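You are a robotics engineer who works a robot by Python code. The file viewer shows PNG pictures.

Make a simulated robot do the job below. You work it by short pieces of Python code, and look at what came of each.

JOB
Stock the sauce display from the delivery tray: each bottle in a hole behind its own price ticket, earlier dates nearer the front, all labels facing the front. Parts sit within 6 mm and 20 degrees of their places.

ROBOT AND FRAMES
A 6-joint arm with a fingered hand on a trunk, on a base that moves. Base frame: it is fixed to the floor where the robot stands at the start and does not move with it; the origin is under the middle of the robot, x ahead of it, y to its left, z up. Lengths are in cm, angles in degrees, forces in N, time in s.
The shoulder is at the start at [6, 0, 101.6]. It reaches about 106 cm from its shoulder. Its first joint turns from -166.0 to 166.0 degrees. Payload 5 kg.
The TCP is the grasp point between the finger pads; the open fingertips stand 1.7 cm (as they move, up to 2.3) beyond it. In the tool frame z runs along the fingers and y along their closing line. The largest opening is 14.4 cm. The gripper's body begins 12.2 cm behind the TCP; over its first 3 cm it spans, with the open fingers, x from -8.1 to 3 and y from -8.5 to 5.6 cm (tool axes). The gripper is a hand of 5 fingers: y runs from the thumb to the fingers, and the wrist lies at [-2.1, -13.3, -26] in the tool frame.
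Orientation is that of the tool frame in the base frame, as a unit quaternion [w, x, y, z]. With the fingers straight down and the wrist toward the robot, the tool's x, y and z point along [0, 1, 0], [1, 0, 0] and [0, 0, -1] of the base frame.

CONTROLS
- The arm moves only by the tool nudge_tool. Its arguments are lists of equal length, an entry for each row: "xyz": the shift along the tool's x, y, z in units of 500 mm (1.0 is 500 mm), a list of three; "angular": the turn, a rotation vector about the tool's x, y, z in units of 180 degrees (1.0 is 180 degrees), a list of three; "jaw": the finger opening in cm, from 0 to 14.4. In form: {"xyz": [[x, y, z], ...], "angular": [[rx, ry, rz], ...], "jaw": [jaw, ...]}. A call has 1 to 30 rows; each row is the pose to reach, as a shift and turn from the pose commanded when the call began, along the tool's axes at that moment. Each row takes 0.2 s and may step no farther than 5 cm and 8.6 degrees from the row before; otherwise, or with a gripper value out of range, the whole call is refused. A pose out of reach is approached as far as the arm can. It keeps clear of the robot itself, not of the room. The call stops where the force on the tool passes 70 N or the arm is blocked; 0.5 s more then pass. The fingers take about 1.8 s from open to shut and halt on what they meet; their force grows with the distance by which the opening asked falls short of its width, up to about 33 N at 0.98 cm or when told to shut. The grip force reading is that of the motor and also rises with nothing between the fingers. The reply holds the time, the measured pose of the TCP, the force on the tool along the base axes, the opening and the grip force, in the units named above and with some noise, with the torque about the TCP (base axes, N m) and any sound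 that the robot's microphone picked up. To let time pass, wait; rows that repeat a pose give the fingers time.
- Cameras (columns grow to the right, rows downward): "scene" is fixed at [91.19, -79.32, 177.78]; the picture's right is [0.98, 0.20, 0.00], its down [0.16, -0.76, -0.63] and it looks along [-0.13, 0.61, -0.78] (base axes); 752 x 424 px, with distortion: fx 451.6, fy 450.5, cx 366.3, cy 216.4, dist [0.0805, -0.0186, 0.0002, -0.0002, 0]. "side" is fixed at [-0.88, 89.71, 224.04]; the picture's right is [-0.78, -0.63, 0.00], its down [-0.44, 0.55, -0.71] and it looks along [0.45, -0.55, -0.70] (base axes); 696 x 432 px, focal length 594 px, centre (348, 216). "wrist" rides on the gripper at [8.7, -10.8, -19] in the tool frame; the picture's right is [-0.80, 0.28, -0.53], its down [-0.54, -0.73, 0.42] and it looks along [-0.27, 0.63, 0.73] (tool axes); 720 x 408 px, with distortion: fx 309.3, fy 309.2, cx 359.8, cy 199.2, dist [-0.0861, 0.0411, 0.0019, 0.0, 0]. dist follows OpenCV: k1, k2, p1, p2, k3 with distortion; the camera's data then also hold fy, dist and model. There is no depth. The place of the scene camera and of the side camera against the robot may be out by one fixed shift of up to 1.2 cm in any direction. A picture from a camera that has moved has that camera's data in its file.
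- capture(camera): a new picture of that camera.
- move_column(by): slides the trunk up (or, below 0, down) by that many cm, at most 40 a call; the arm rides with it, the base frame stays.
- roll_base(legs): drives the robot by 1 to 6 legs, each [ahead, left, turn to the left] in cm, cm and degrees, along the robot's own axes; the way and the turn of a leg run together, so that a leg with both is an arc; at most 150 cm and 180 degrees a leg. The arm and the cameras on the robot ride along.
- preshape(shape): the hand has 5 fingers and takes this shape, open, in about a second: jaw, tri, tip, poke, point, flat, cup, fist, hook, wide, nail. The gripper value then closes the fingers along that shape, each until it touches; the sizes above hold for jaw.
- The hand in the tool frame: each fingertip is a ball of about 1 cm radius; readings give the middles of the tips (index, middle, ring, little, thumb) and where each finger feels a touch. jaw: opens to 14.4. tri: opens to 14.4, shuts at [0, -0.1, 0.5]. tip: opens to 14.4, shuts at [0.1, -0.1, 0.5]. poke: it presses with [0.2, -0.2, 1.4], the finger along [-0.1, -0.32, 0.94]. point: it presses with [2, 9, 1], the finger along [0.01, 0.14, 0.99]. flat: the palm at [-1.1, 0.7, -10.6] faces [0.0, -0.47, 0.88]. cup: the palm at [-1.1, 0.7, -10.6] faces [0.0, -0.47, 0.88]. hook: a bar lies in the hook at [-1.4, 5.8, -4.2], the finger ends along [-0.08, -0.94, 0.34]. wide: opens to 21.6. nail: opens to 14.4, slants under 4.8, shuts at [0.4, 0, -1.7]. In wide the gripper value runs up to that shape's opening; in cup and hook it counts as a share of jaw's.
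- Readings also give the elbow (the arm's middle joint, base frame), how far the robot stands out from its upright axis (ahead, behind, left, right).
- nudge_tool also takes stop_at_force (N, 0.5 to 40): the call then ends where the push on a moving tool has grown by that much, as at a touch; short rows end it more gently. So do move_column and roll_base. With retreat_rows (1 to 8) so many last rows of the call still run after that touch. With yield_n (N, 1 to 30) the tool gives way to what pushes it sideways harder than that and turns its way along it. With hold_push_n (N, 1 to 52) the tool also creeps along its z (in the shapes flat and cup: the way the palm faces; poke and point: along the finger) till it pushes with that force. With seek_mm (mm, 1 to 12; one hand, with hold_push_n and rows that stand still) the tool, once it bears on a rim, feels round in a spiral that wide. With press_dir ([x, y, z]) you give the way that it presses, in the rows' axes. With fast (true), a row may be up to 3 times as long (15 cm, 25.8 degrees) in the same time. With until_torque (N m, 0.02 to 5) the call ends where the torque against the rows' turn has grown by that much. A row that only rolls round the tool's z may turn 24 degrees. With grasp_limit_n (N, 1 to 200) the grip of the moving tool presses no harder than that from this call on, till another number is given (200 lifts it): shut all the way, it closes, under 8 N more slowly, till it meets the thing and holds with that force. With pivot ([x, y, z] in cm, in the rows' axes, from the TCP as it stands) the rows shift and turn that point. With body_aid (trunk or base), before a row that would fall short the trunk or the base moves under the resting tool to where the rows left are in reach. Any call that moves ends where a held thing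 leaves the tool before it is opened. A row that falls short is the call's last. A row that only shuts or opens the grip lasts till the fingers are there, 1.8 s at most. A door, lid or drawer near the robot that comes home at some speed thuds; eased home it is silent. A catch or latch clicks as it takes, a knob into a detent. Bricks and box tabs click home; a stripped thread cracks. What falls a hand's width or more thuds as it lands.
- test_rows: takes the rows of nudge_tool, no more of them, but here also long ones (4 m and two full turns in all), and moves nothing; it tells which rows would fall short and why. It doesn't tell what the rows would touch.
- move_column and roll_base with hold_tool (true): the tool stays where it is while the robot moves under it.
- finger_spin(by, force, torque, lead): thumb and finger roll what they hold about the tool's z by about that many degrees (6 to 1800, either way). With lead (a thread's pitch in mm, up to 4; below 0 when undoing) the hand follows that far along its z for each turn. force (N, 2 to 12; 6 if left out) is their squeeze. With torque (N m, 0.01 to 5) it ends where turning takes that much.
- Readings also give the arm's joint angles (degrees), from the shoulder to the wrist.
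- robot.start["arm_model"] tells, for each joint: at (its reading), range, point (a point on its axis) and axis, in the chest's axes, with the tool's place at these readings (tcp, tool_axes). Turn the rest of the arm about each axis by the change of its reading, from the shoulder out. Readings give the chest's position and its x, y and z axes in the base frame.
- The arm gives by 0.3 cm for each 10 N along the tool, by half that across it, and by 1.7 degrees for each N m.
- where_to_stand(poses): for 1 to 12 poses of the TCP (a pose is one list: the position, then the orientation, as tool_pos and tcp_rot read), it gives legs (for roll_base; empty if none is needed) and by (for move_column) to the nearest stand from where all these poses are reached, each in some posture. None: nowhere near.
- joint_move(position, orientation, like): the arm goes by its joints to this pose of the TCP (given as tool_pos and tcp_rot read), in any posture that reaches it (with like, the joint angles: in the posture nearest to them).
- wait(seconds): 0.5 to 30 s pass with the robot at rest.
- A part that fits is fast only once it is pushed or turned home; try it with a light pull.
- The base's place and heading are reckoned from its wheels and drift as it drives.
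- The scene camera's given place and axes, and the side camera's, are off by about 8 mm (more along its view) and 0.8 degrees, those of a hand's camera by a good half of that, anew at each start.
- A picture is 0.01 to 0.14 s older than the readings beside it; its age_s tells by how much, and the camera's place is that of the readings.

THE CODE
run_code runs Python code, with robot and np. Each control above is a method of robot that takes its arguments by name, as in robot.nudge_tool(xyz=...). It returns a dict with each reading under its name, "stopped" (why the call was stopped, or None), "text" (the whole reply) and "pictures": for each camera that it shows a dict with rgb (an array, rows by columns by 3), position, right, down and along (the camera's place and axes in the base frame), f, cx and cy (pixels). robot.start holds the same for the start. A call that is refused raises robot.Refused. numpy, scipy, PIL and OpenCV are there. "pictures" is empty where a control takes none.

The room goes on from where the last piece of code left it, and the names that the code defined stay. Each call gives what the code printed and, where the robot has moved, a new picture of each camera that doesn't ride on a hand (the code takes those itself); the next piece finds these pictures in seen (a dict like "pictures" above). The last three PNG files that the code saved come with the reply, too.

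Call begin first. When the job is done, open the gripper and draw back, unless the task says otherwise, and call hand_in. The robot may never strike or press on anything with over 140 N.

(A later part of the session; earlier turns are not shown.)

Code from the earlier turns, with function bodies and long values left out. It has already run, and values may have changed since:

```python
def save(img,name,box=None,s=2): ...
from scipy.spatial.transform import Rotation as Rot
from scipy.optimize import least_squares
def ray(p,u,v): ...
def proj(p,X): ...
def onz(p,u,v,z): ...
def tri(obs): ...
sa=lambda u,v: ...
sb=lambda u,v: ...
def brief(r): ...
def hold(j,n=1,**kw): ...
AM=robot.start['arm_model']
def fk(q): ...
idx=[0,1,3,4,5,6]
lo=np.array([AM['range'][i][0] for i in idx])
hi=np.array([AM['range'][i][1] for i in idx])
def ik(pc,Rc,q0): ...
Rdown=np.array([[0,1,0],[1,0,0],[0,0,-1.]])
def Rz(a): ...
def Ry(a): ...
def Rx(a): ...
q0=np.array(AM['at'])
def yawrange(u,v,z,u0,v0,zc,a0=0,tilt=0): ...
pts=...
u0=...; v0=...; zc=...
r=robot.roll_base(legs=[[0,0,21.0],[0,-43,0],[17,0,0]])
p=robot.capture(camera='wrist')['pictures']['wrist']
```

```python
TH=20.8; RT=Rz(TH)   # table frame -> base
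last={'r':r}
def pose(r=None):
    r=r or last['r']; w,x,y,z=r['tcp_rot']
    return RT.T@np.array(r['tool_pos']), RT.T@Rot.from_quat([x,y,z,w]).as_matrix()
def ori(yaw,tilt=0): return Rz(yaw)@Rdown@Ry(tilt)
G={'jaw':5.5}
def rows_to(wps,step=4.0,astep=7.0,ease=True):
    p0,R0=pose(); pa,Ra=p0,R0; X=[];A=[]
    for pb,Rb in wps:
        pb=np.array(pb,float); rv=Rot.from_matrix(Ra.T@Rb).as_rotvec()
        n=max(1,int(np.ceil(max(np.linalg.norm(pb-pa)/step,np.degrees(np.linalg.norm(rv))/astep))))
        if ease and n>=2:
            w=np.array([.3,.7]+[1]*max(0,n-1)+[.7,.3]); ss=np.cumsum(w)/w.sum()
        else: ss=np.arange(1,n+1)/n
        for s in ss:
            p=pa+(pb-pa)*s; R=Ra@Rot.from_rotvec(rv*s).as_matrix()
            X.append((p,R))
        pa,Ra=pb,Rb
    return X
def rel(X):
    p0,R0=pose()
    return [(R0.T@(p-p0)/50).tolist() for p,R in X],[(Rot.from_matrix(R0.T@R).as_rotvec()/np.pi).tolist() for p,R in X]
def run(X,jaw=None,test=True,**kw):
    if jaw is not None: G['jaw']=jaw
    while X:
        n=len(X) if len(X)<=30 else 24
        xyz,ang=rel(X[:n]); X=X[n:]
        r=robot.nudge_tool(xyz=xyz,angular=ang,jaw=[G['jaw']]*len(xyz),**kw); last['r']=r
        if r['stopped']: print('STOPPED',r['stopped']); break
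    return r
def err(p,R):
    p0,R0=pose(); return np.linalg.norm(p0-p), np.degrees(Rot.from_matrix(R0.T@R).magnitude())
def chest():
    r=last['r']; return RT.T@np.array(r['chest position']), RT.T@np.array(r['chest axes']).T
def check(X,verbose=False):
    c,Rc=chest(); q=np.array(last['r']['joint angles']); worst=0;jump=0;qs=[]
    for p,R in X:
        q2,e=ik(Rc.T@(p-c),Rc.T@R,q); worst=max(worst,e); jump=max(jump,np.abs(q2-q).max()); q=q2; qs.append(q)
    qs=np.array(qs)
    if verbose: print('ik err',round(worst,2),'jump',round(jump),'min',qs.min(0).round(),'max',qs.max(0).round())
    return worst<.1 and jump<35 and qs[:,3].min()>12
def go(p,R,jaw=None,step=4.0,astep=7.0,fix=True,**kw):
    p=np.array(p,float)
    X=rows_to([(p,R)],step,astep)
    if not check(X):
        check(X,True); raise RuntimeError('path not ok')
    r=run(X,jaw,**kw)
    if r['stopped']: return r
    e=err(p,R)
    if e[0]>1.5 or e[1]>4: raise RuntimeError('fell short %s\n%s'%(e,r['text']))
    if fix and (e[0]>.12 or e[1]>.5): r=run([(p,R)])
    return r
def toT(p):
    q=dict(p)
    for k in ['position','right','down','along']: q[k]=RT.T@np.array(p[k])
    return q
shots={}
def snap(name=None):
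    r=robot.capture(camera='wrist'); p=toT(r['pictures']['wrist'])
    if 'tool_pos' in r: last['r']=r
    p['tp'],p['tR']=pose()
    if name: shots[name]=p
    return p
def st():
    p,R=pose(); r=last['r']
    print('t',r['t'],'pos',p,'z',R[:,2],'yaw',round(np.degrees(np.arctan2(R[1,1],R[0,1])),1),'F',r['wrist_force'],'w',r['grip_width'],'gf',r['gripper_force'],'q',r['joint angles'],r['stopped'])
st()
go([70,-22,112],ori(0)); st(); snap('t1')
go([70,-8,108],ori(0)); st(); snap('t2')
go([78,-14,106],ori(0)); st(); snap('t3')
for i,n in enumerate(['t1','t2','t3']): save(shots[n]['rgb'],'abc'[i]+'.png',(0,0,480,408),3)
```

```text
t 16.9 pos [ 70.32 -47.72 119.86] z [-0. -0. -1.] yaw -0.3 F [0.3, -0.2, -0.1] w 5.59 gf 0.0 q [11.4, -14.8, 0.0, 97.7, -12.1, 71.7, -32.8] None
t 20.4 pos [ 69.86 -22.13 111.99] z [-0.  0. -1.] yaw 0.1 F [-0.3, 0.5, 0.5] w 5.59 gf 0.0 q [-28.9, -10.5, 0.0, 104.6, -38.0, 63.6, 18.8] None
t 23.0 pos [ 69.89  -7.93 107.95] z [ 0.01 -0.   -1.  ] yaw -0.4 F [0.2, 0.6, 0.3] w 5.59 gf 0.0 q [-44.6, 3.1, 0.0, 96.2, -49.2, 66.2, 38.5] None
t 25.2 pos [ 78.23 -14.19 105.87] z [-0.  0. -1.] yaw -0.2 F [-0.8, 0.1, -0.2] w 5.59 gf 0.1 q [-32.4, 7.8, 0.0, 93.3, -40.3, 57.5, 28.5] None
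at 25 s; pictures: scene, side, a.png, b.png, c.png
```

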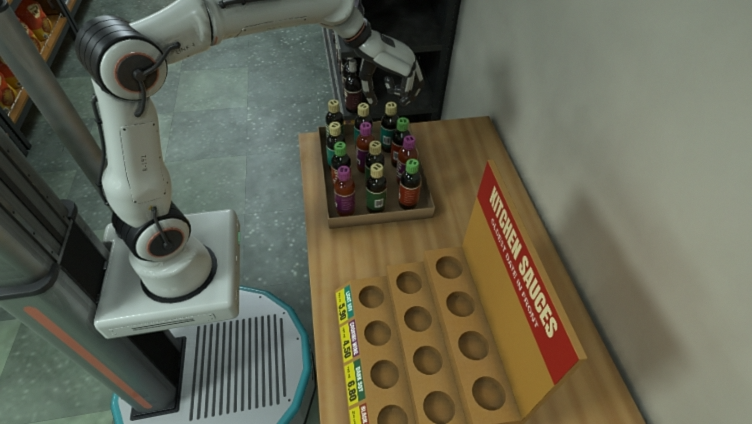

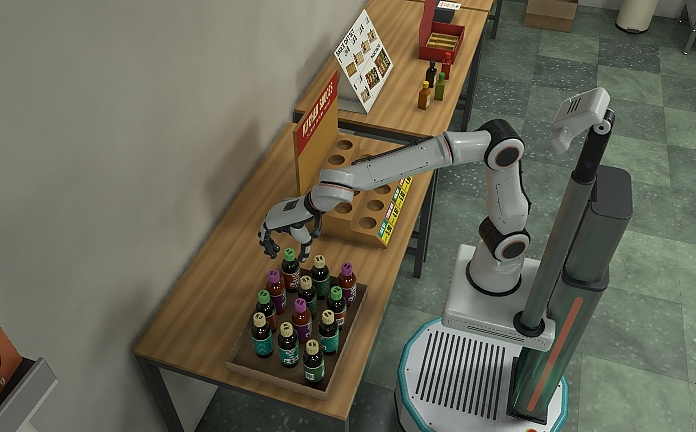

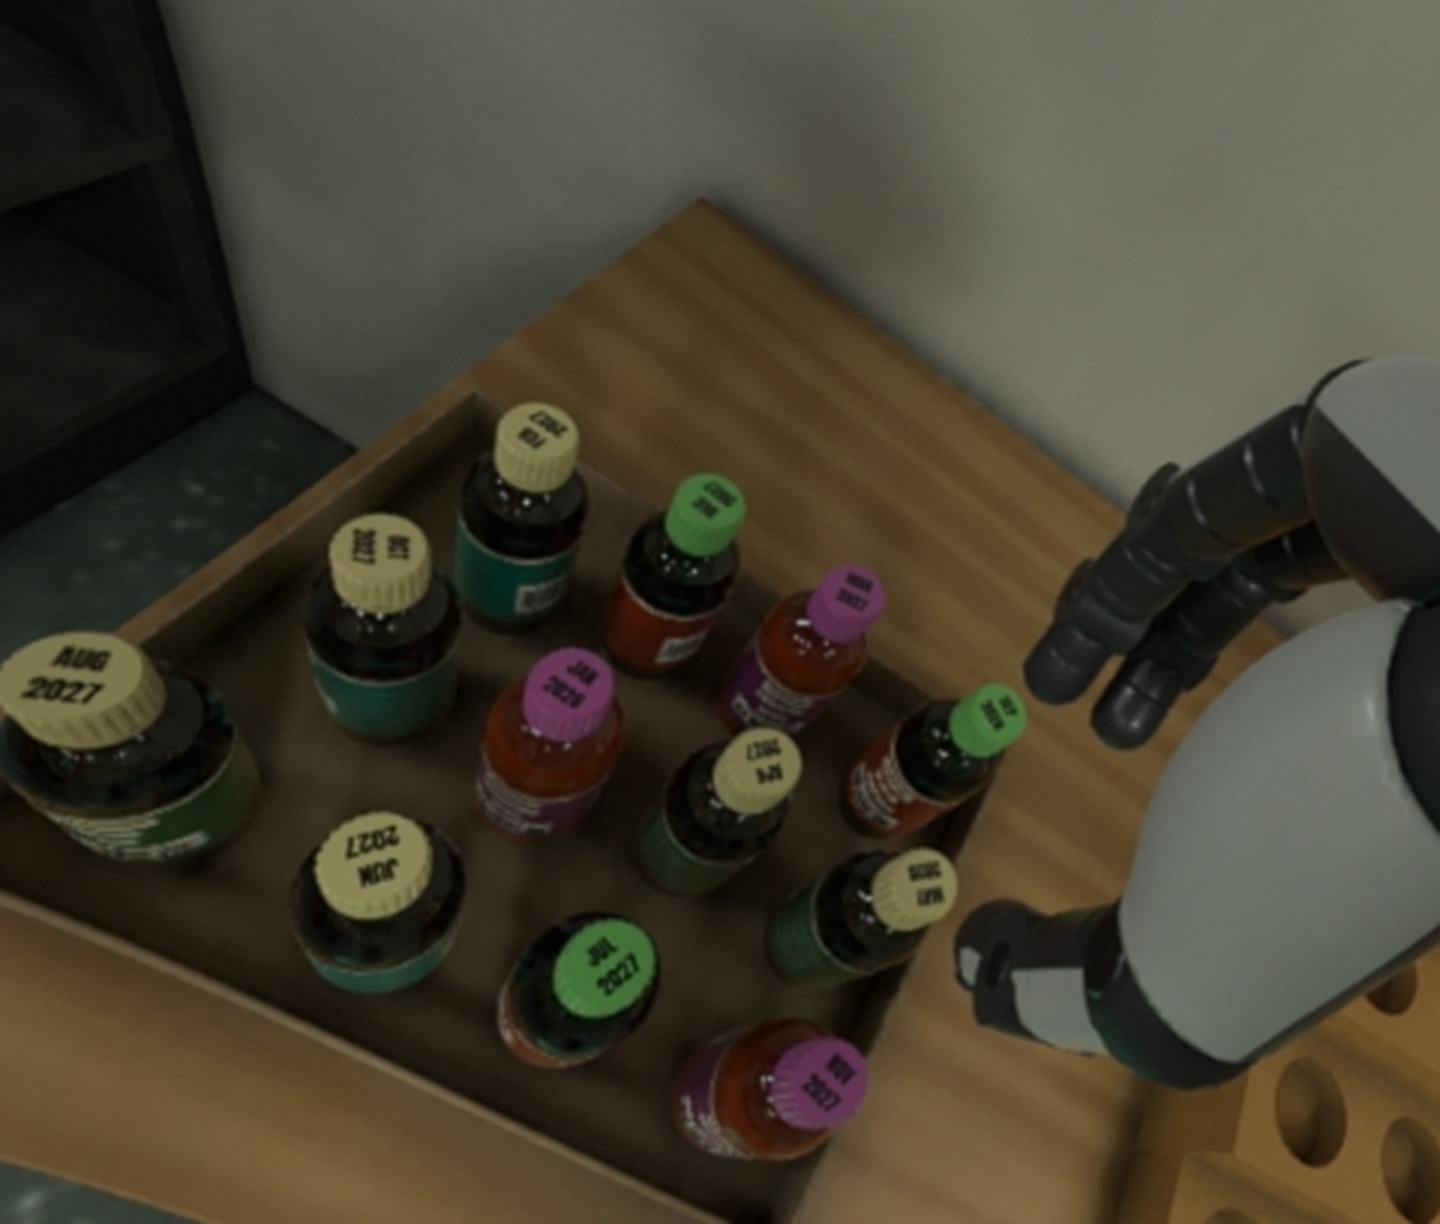

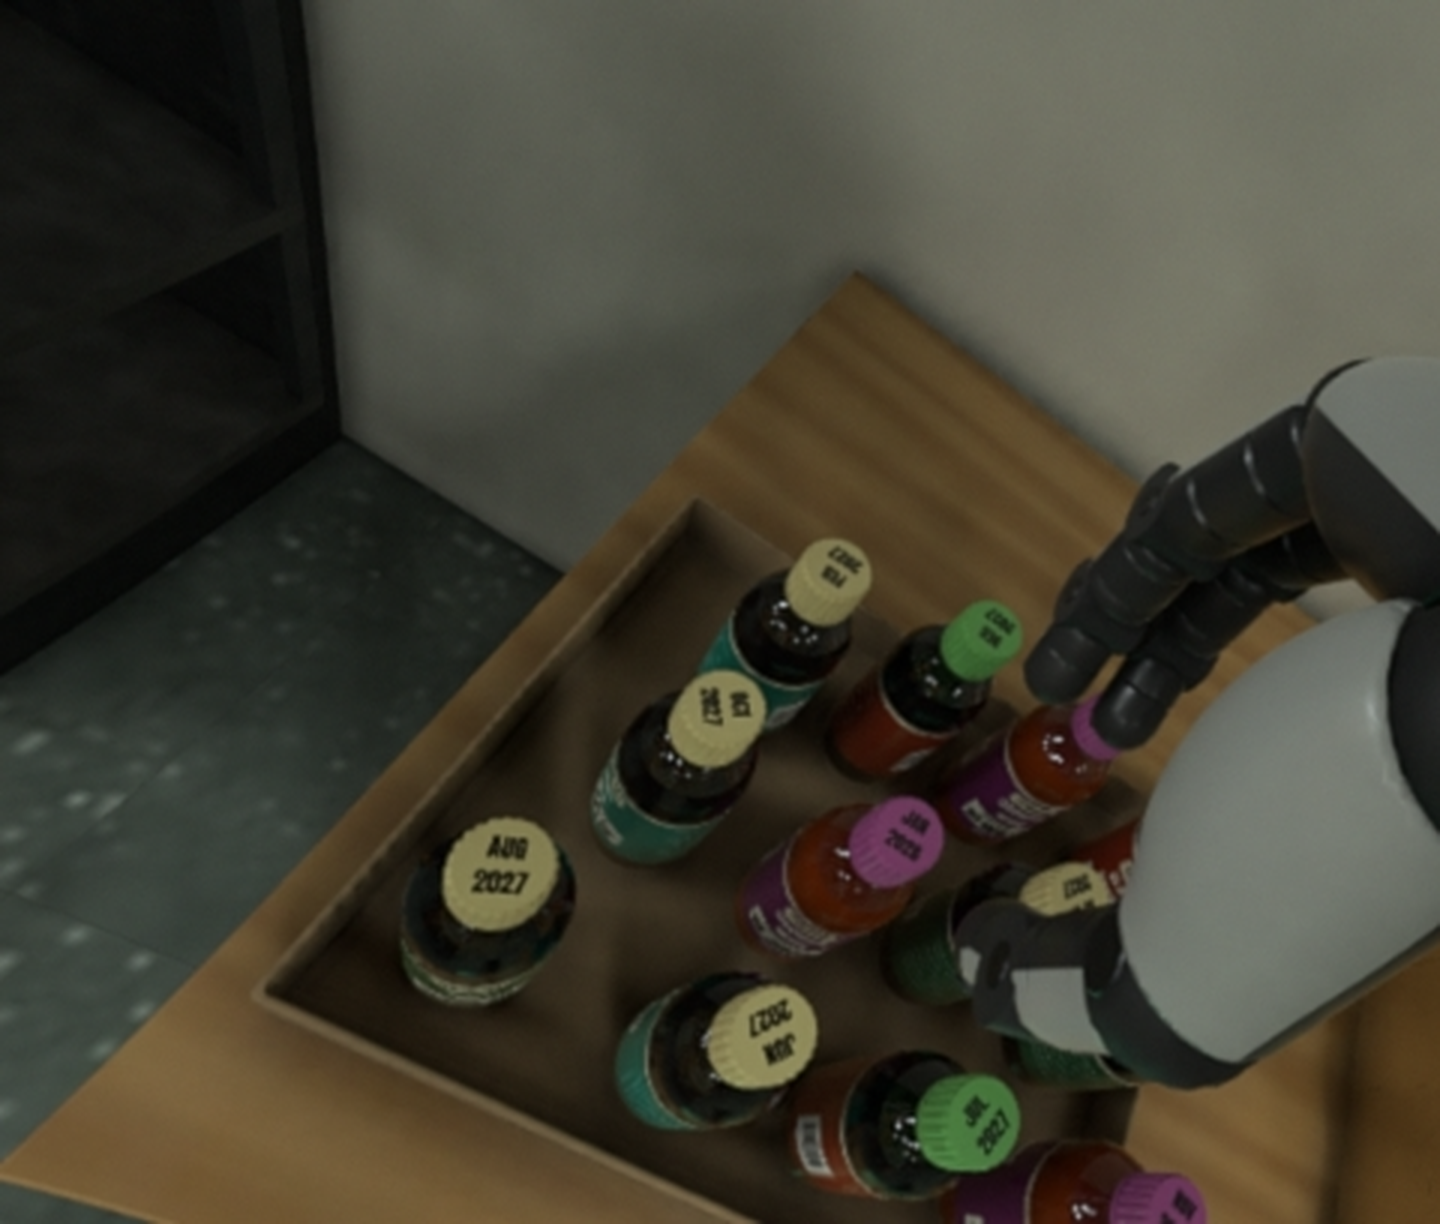

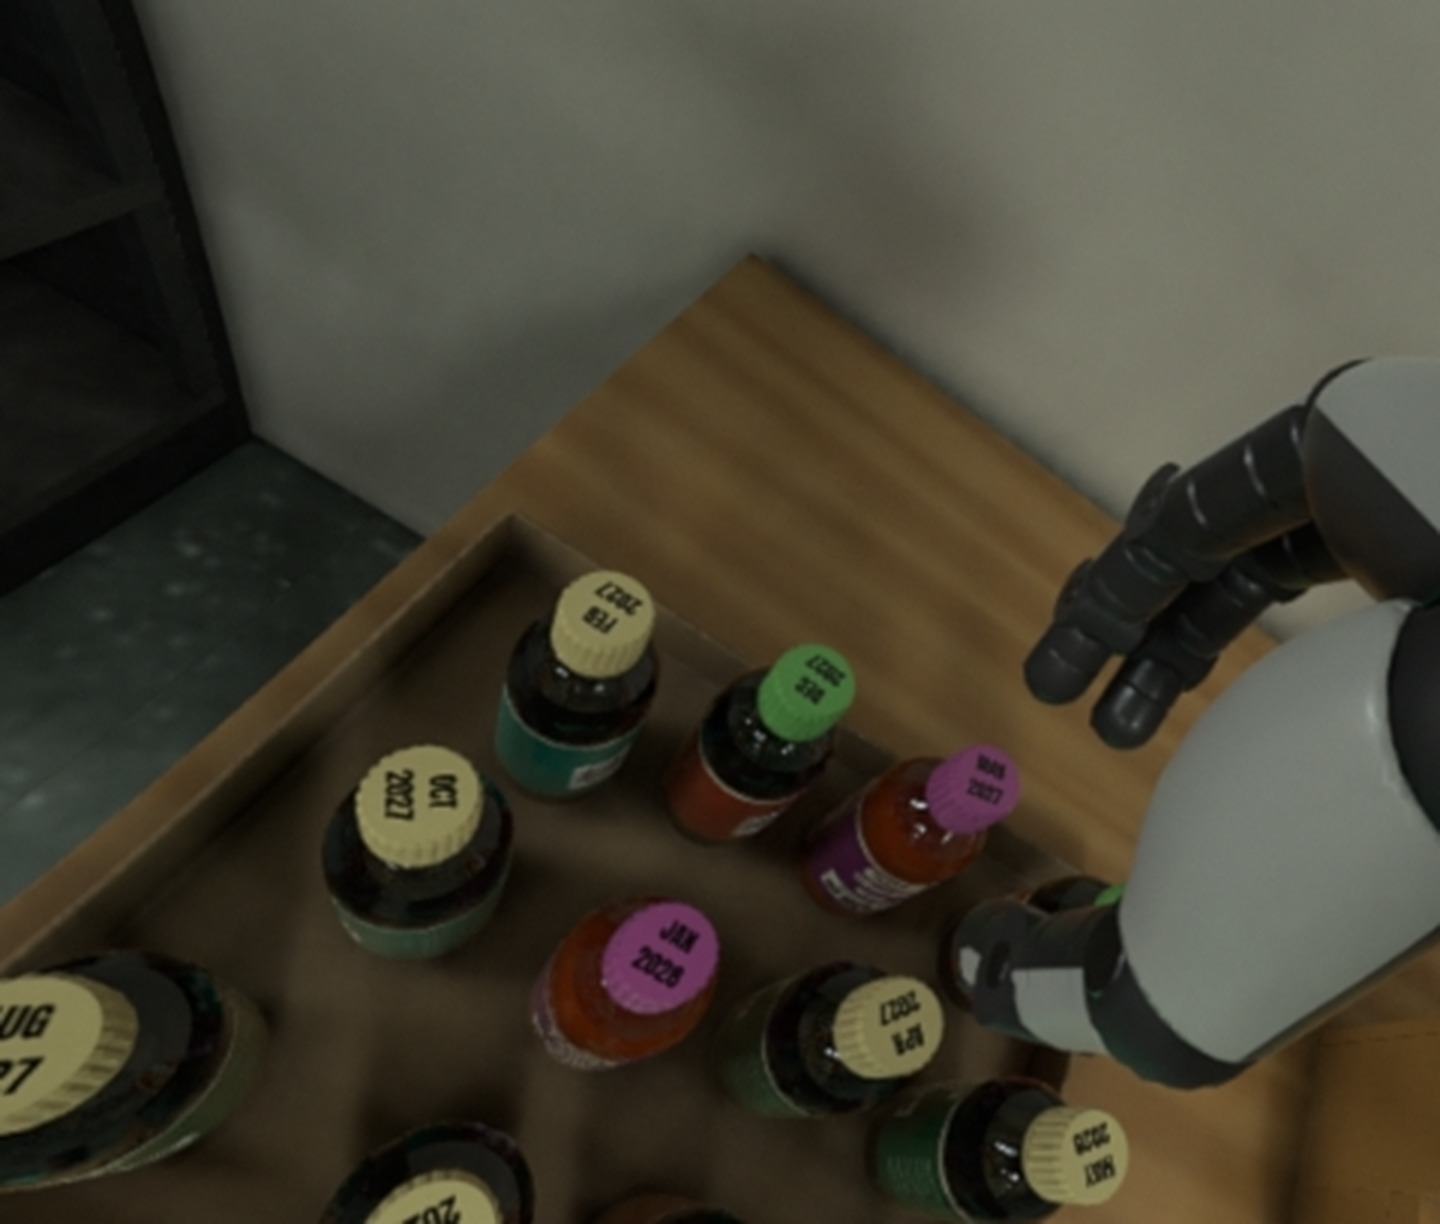

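```python
for n,p,y,t in [('t4',[84,-26,101],0,0),('t5',[76,-29,101],0,0),('t6',[66,-24,101],0,0),('t7',[68,-10,110],-30,0),('t8',[76,-6,104],-50,0)]:
    try:
        go(p,ori(y,t)); st(); snap(n)
    except RuntimeError as e: print(n,e)
for i,n in enumerate(['t4','t5','t6']): save(shots[n]['rgb'],'abc'[i]+'.png',(0,100,480,408),3)
```

```text
t 28.2 pos [ 83.95 -25.95 100.9 ] z [ 0.  0. -1.] yaw -0.2 F [0.7, -0.3, -0.1] w 5.59 gf 0.0 q [-17.3, 9.4, 0.0, 98.5, -28.1, 43.3, 16.3] None
t 30.5 pos [ 76.06 -28.84 100.9 ] z [ 0.  0. -1.] yaw -0.1 F [0.4, -0.6, 0.2] w 5.59 gf 0.1 q [-16.5, -3.7, 0.0, 113.3, -27.6, 41.4, 16.5] None
t 33.1 pos [ 66.07 -24.   101.11] z [-0. -0. -1.] yaw -0.2 F [0.4, 0.5, 0.1] w 5.59 gf 0.1 q [-29.2, -15.7, 0.0, 124.6, -39.0, 47.6, 32.3] None
t 35.2 pos [ 67.9  -10.04 109.95] z [ 0.  0. -1.] yaw -30.0 F [-0.9, -0.3, -0.6] w 5.59 gf 0.1 q [-49.3, 7.2, 0.0, 88.5, -65.4, 94.5, 56.2] None
t 37.9 pos [ 75.97  -6.03 104.14] z [ 0.  0. -1.] yaw -49.9 F [-0.1, 0.3, 0.3] w 5.59 gf 0.2 q [-47.0, 30.3, 0.0, 65.2, -71.7, 108.7, 63.7] None
at 38 s; pictures: scene, side, a.png, b.png, c.png
```

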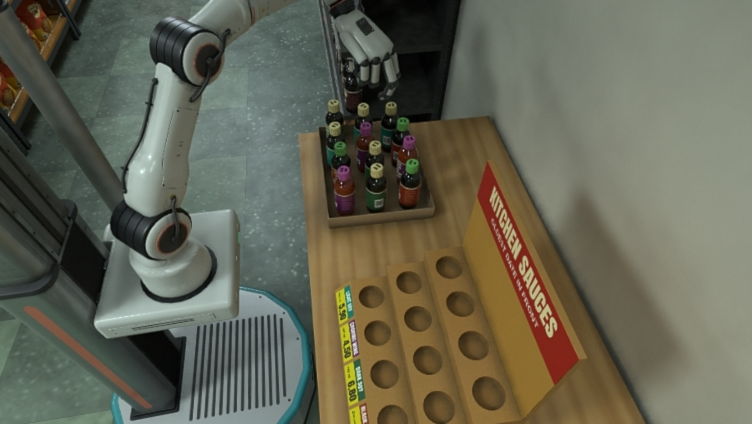

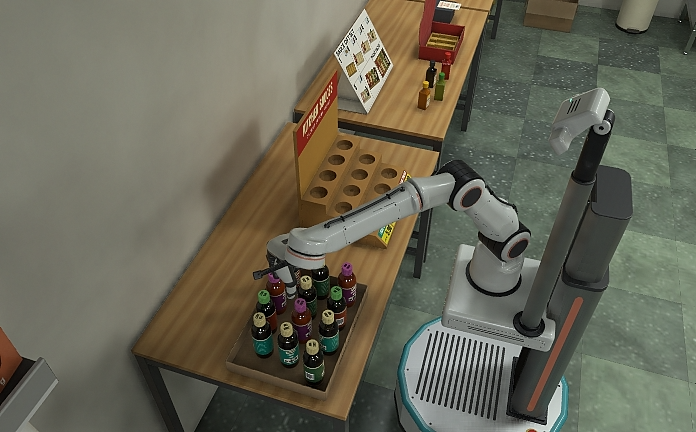

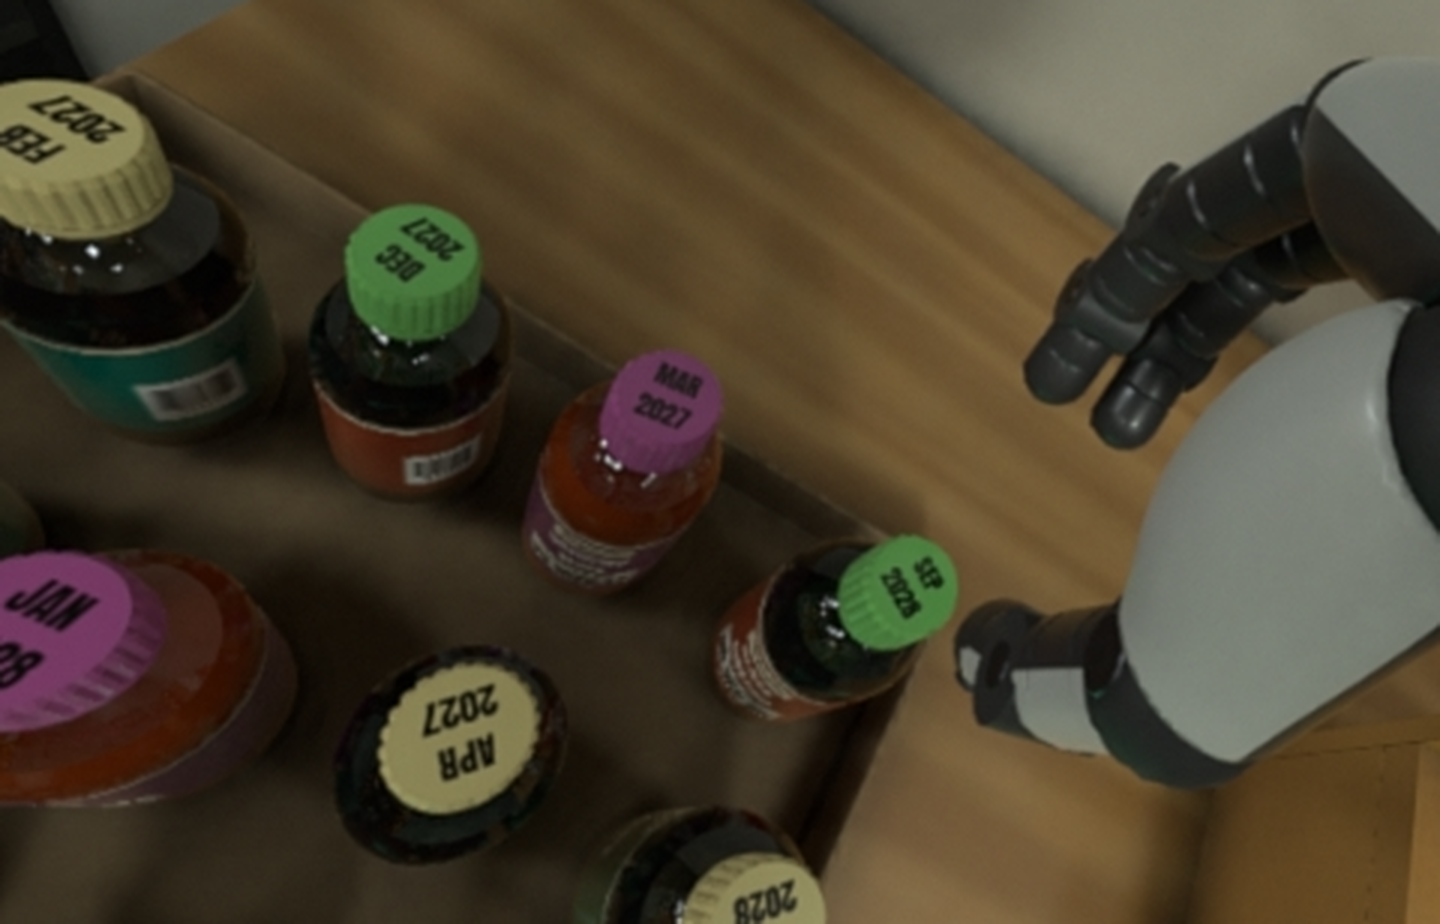

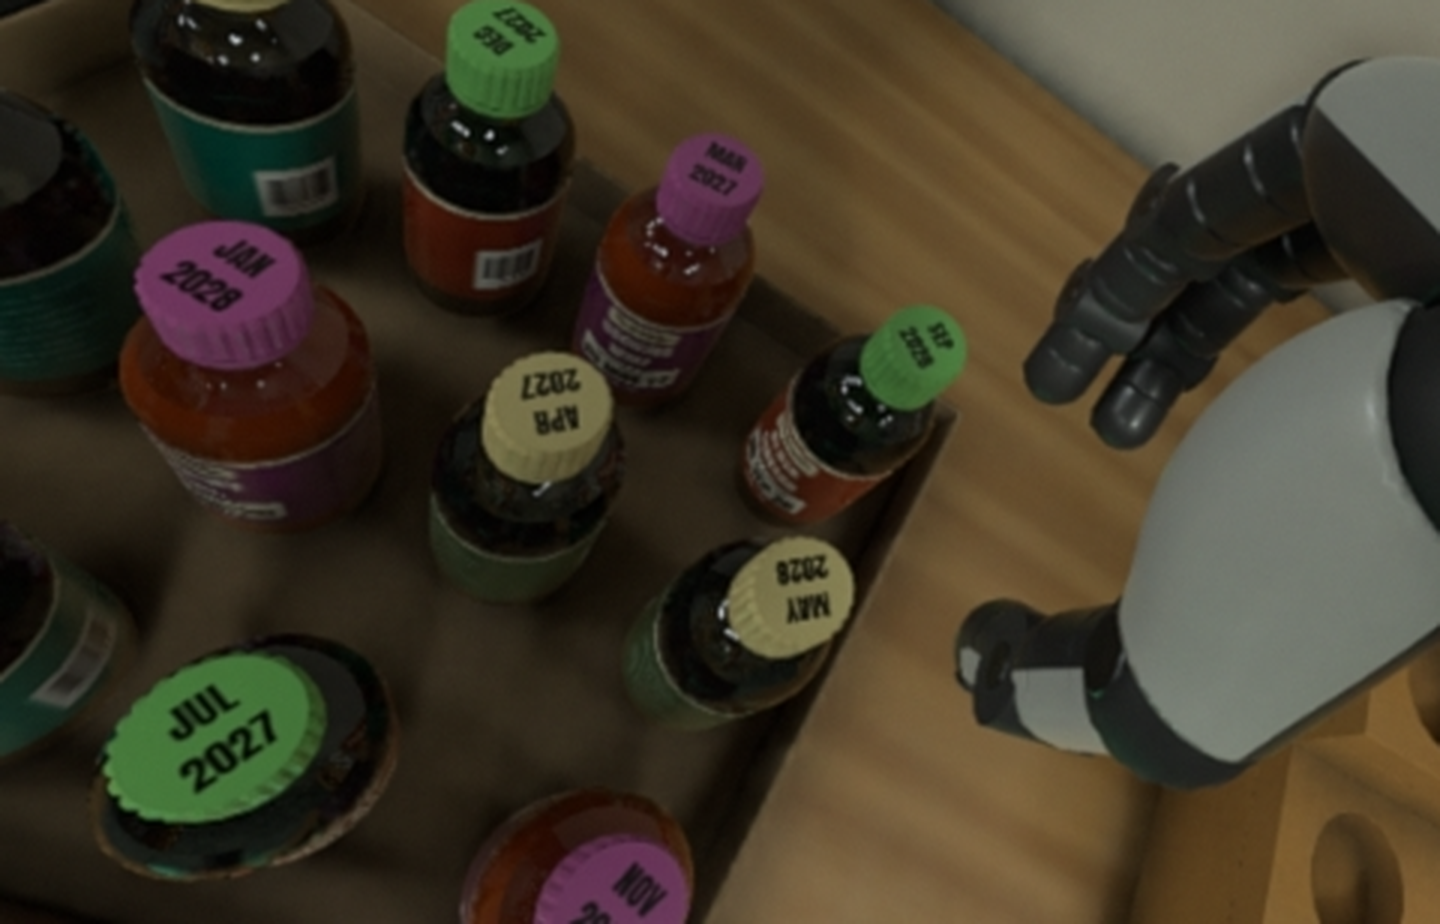

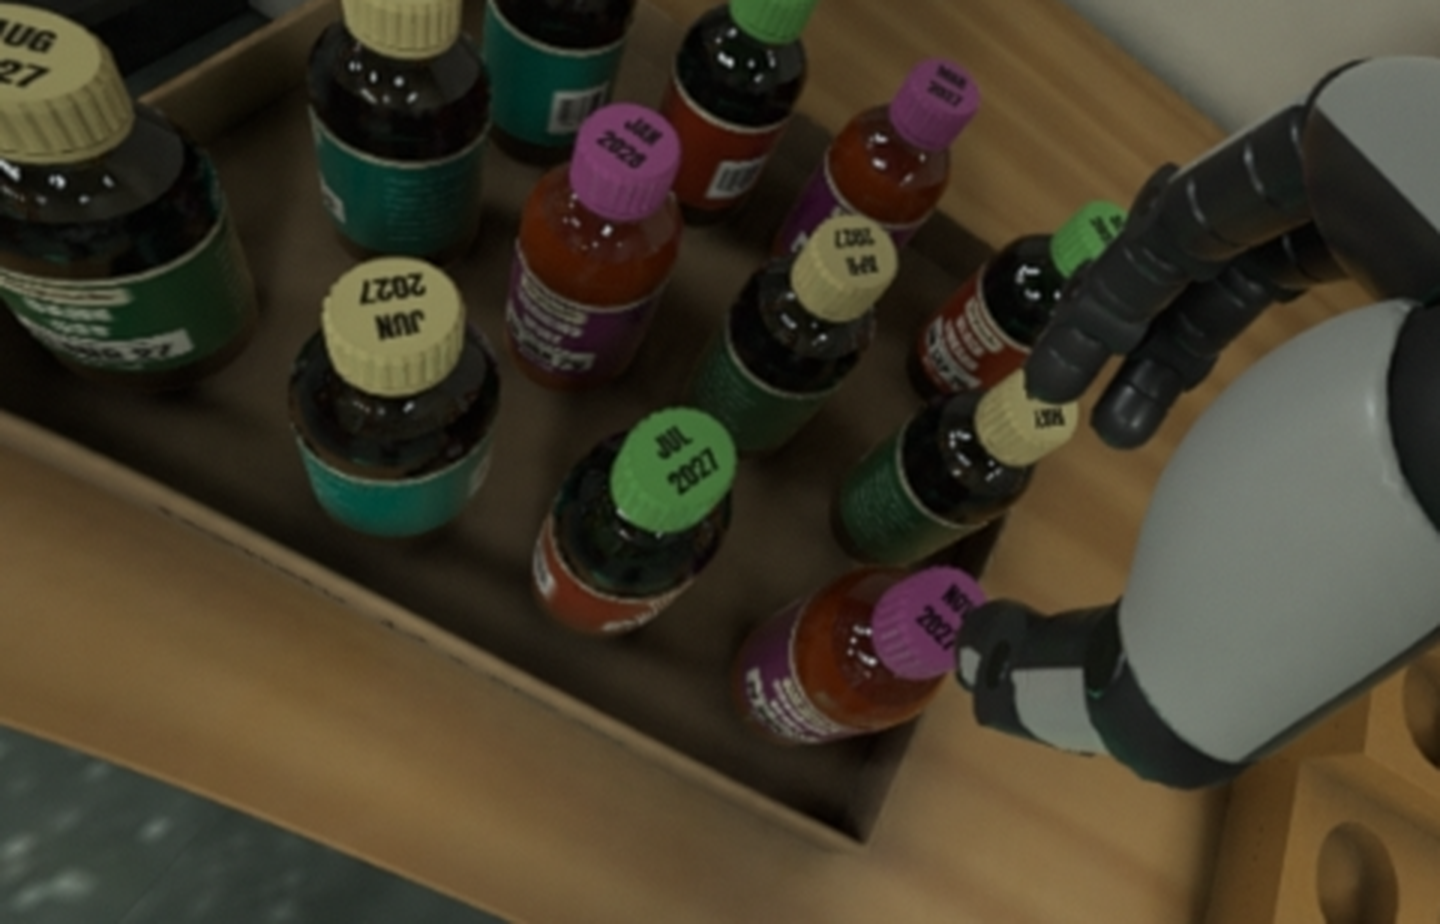

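```python
for n,p,y,t in [('t9',[70,-10,110],30,0),('t10',[66,-16,108],70,0),('t11',[62,-22,108],100,0),('x',[64,-40,112],0,0),('d1',[72,-68,108],0,0),('d2',[66,-84,108],0,0),('d3',[72,-88,104],0,0),('d4',[66,-76,110],-40,0),('d5',[66,-60,110],-70,15)]:
    try:
        go(p,ori(y,t)); st(); snap(n)
    except RuntimeError as e: print(n,e); break
for i,n in enumerate(['d1','d2','d4']): save(shots[n]['rgb'],'abc'[i]+'.png',(0,0,480,408),3)
```

```text
t 42.0 pos [ 70.04  -9.9  110.04] z [-0.  0. -1.] yaw 30.0 F [-0.1, 0.6, -0.3] w 5.59 gf 0.1 q [-33.4, -1.7, 0.0, 98.5, -16.5, 54.1, -10.1] None
t 44.2 pos [ 65.98 -16.07 107.98] z [ 0.  0. -1.] yaw 70.0 F [-1.1, 0.4, -0.2] w 5.59 gf 0.1 q [-18.3, -3.6, 0.0, 103.4, 14.1, 70.3, -83.2] None
t 47.0 pos [ 61.85 -21.97 108.12] z [-0.    0.01 -1.  ] yaw 100.3 F [0.5, 0.1, 0.4] w 5.59 gf 0.0 q [-10.5, -1.1, 0.0, 100.6, 7.2, 99.2, -126.2] None
t 51.5 pos [ 64.07 -40.09 111.98] z [ 0.01 -0.   -1.  ] yaw -0.0 F [0.0, 0.1, -0.1] w 5.59 gf 0.1 q [-1.4, -28.2, 0.0, 119.1, -17.5, 60.7, -14.7] None
t 55.5 pos [ 72.15 -68.02 108.18] z [-0.01  0.   -1.  ] yaw -0.2 F [0.2, 0.6, 0.3] w 5.59 gf 0.1 q [36.9, 0.3, 0.0, 99.0, 10.2, 62.1, -64.8] None
t 58.1 pos [ 65.98 -84.1  108.04] z [-0.  0. -1.] yaw 0.4 F [-0.2, -0.1, 0.0] w 5.59 gf 0.1 q [55.1, 12.5, 0.0, 84.6, 12.2, 75.7, -87.0] None
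t 60.4 pos [ 71.92 -87.94 104.09] z [ 0.  0. -1.] yaw -0.0 F [-0.4, -0.8, 0.9] w 5.59 gf 0.0 q [52.7, 24.0, 0.0, 74.5, 13.3, 72.2, -83.9] None
t 62.7 pos [ 65.92 -76.05 109.95] z [-0. -0. -1.] yaw -40.0 F [0.0, -0.5, -1.2] w 5.59 gf 0.2 q [39.3, -6.5, 0.0, 103.6, -14.6, 53.4, -13.6] None
t 65.5 pos [ 65.92 -60.21 109.95] z [ 0.24  0.09 -0.97] yaw -70.0 F [-0.1, -1.0, 0.5] w 5.59 gf 0.0 q [14.4, -22.1, 0.0, 119.2, -44.7, 62.1, 54.7] None
at 66 s; pictures: scene, side, a.png, b.png, c.png
```

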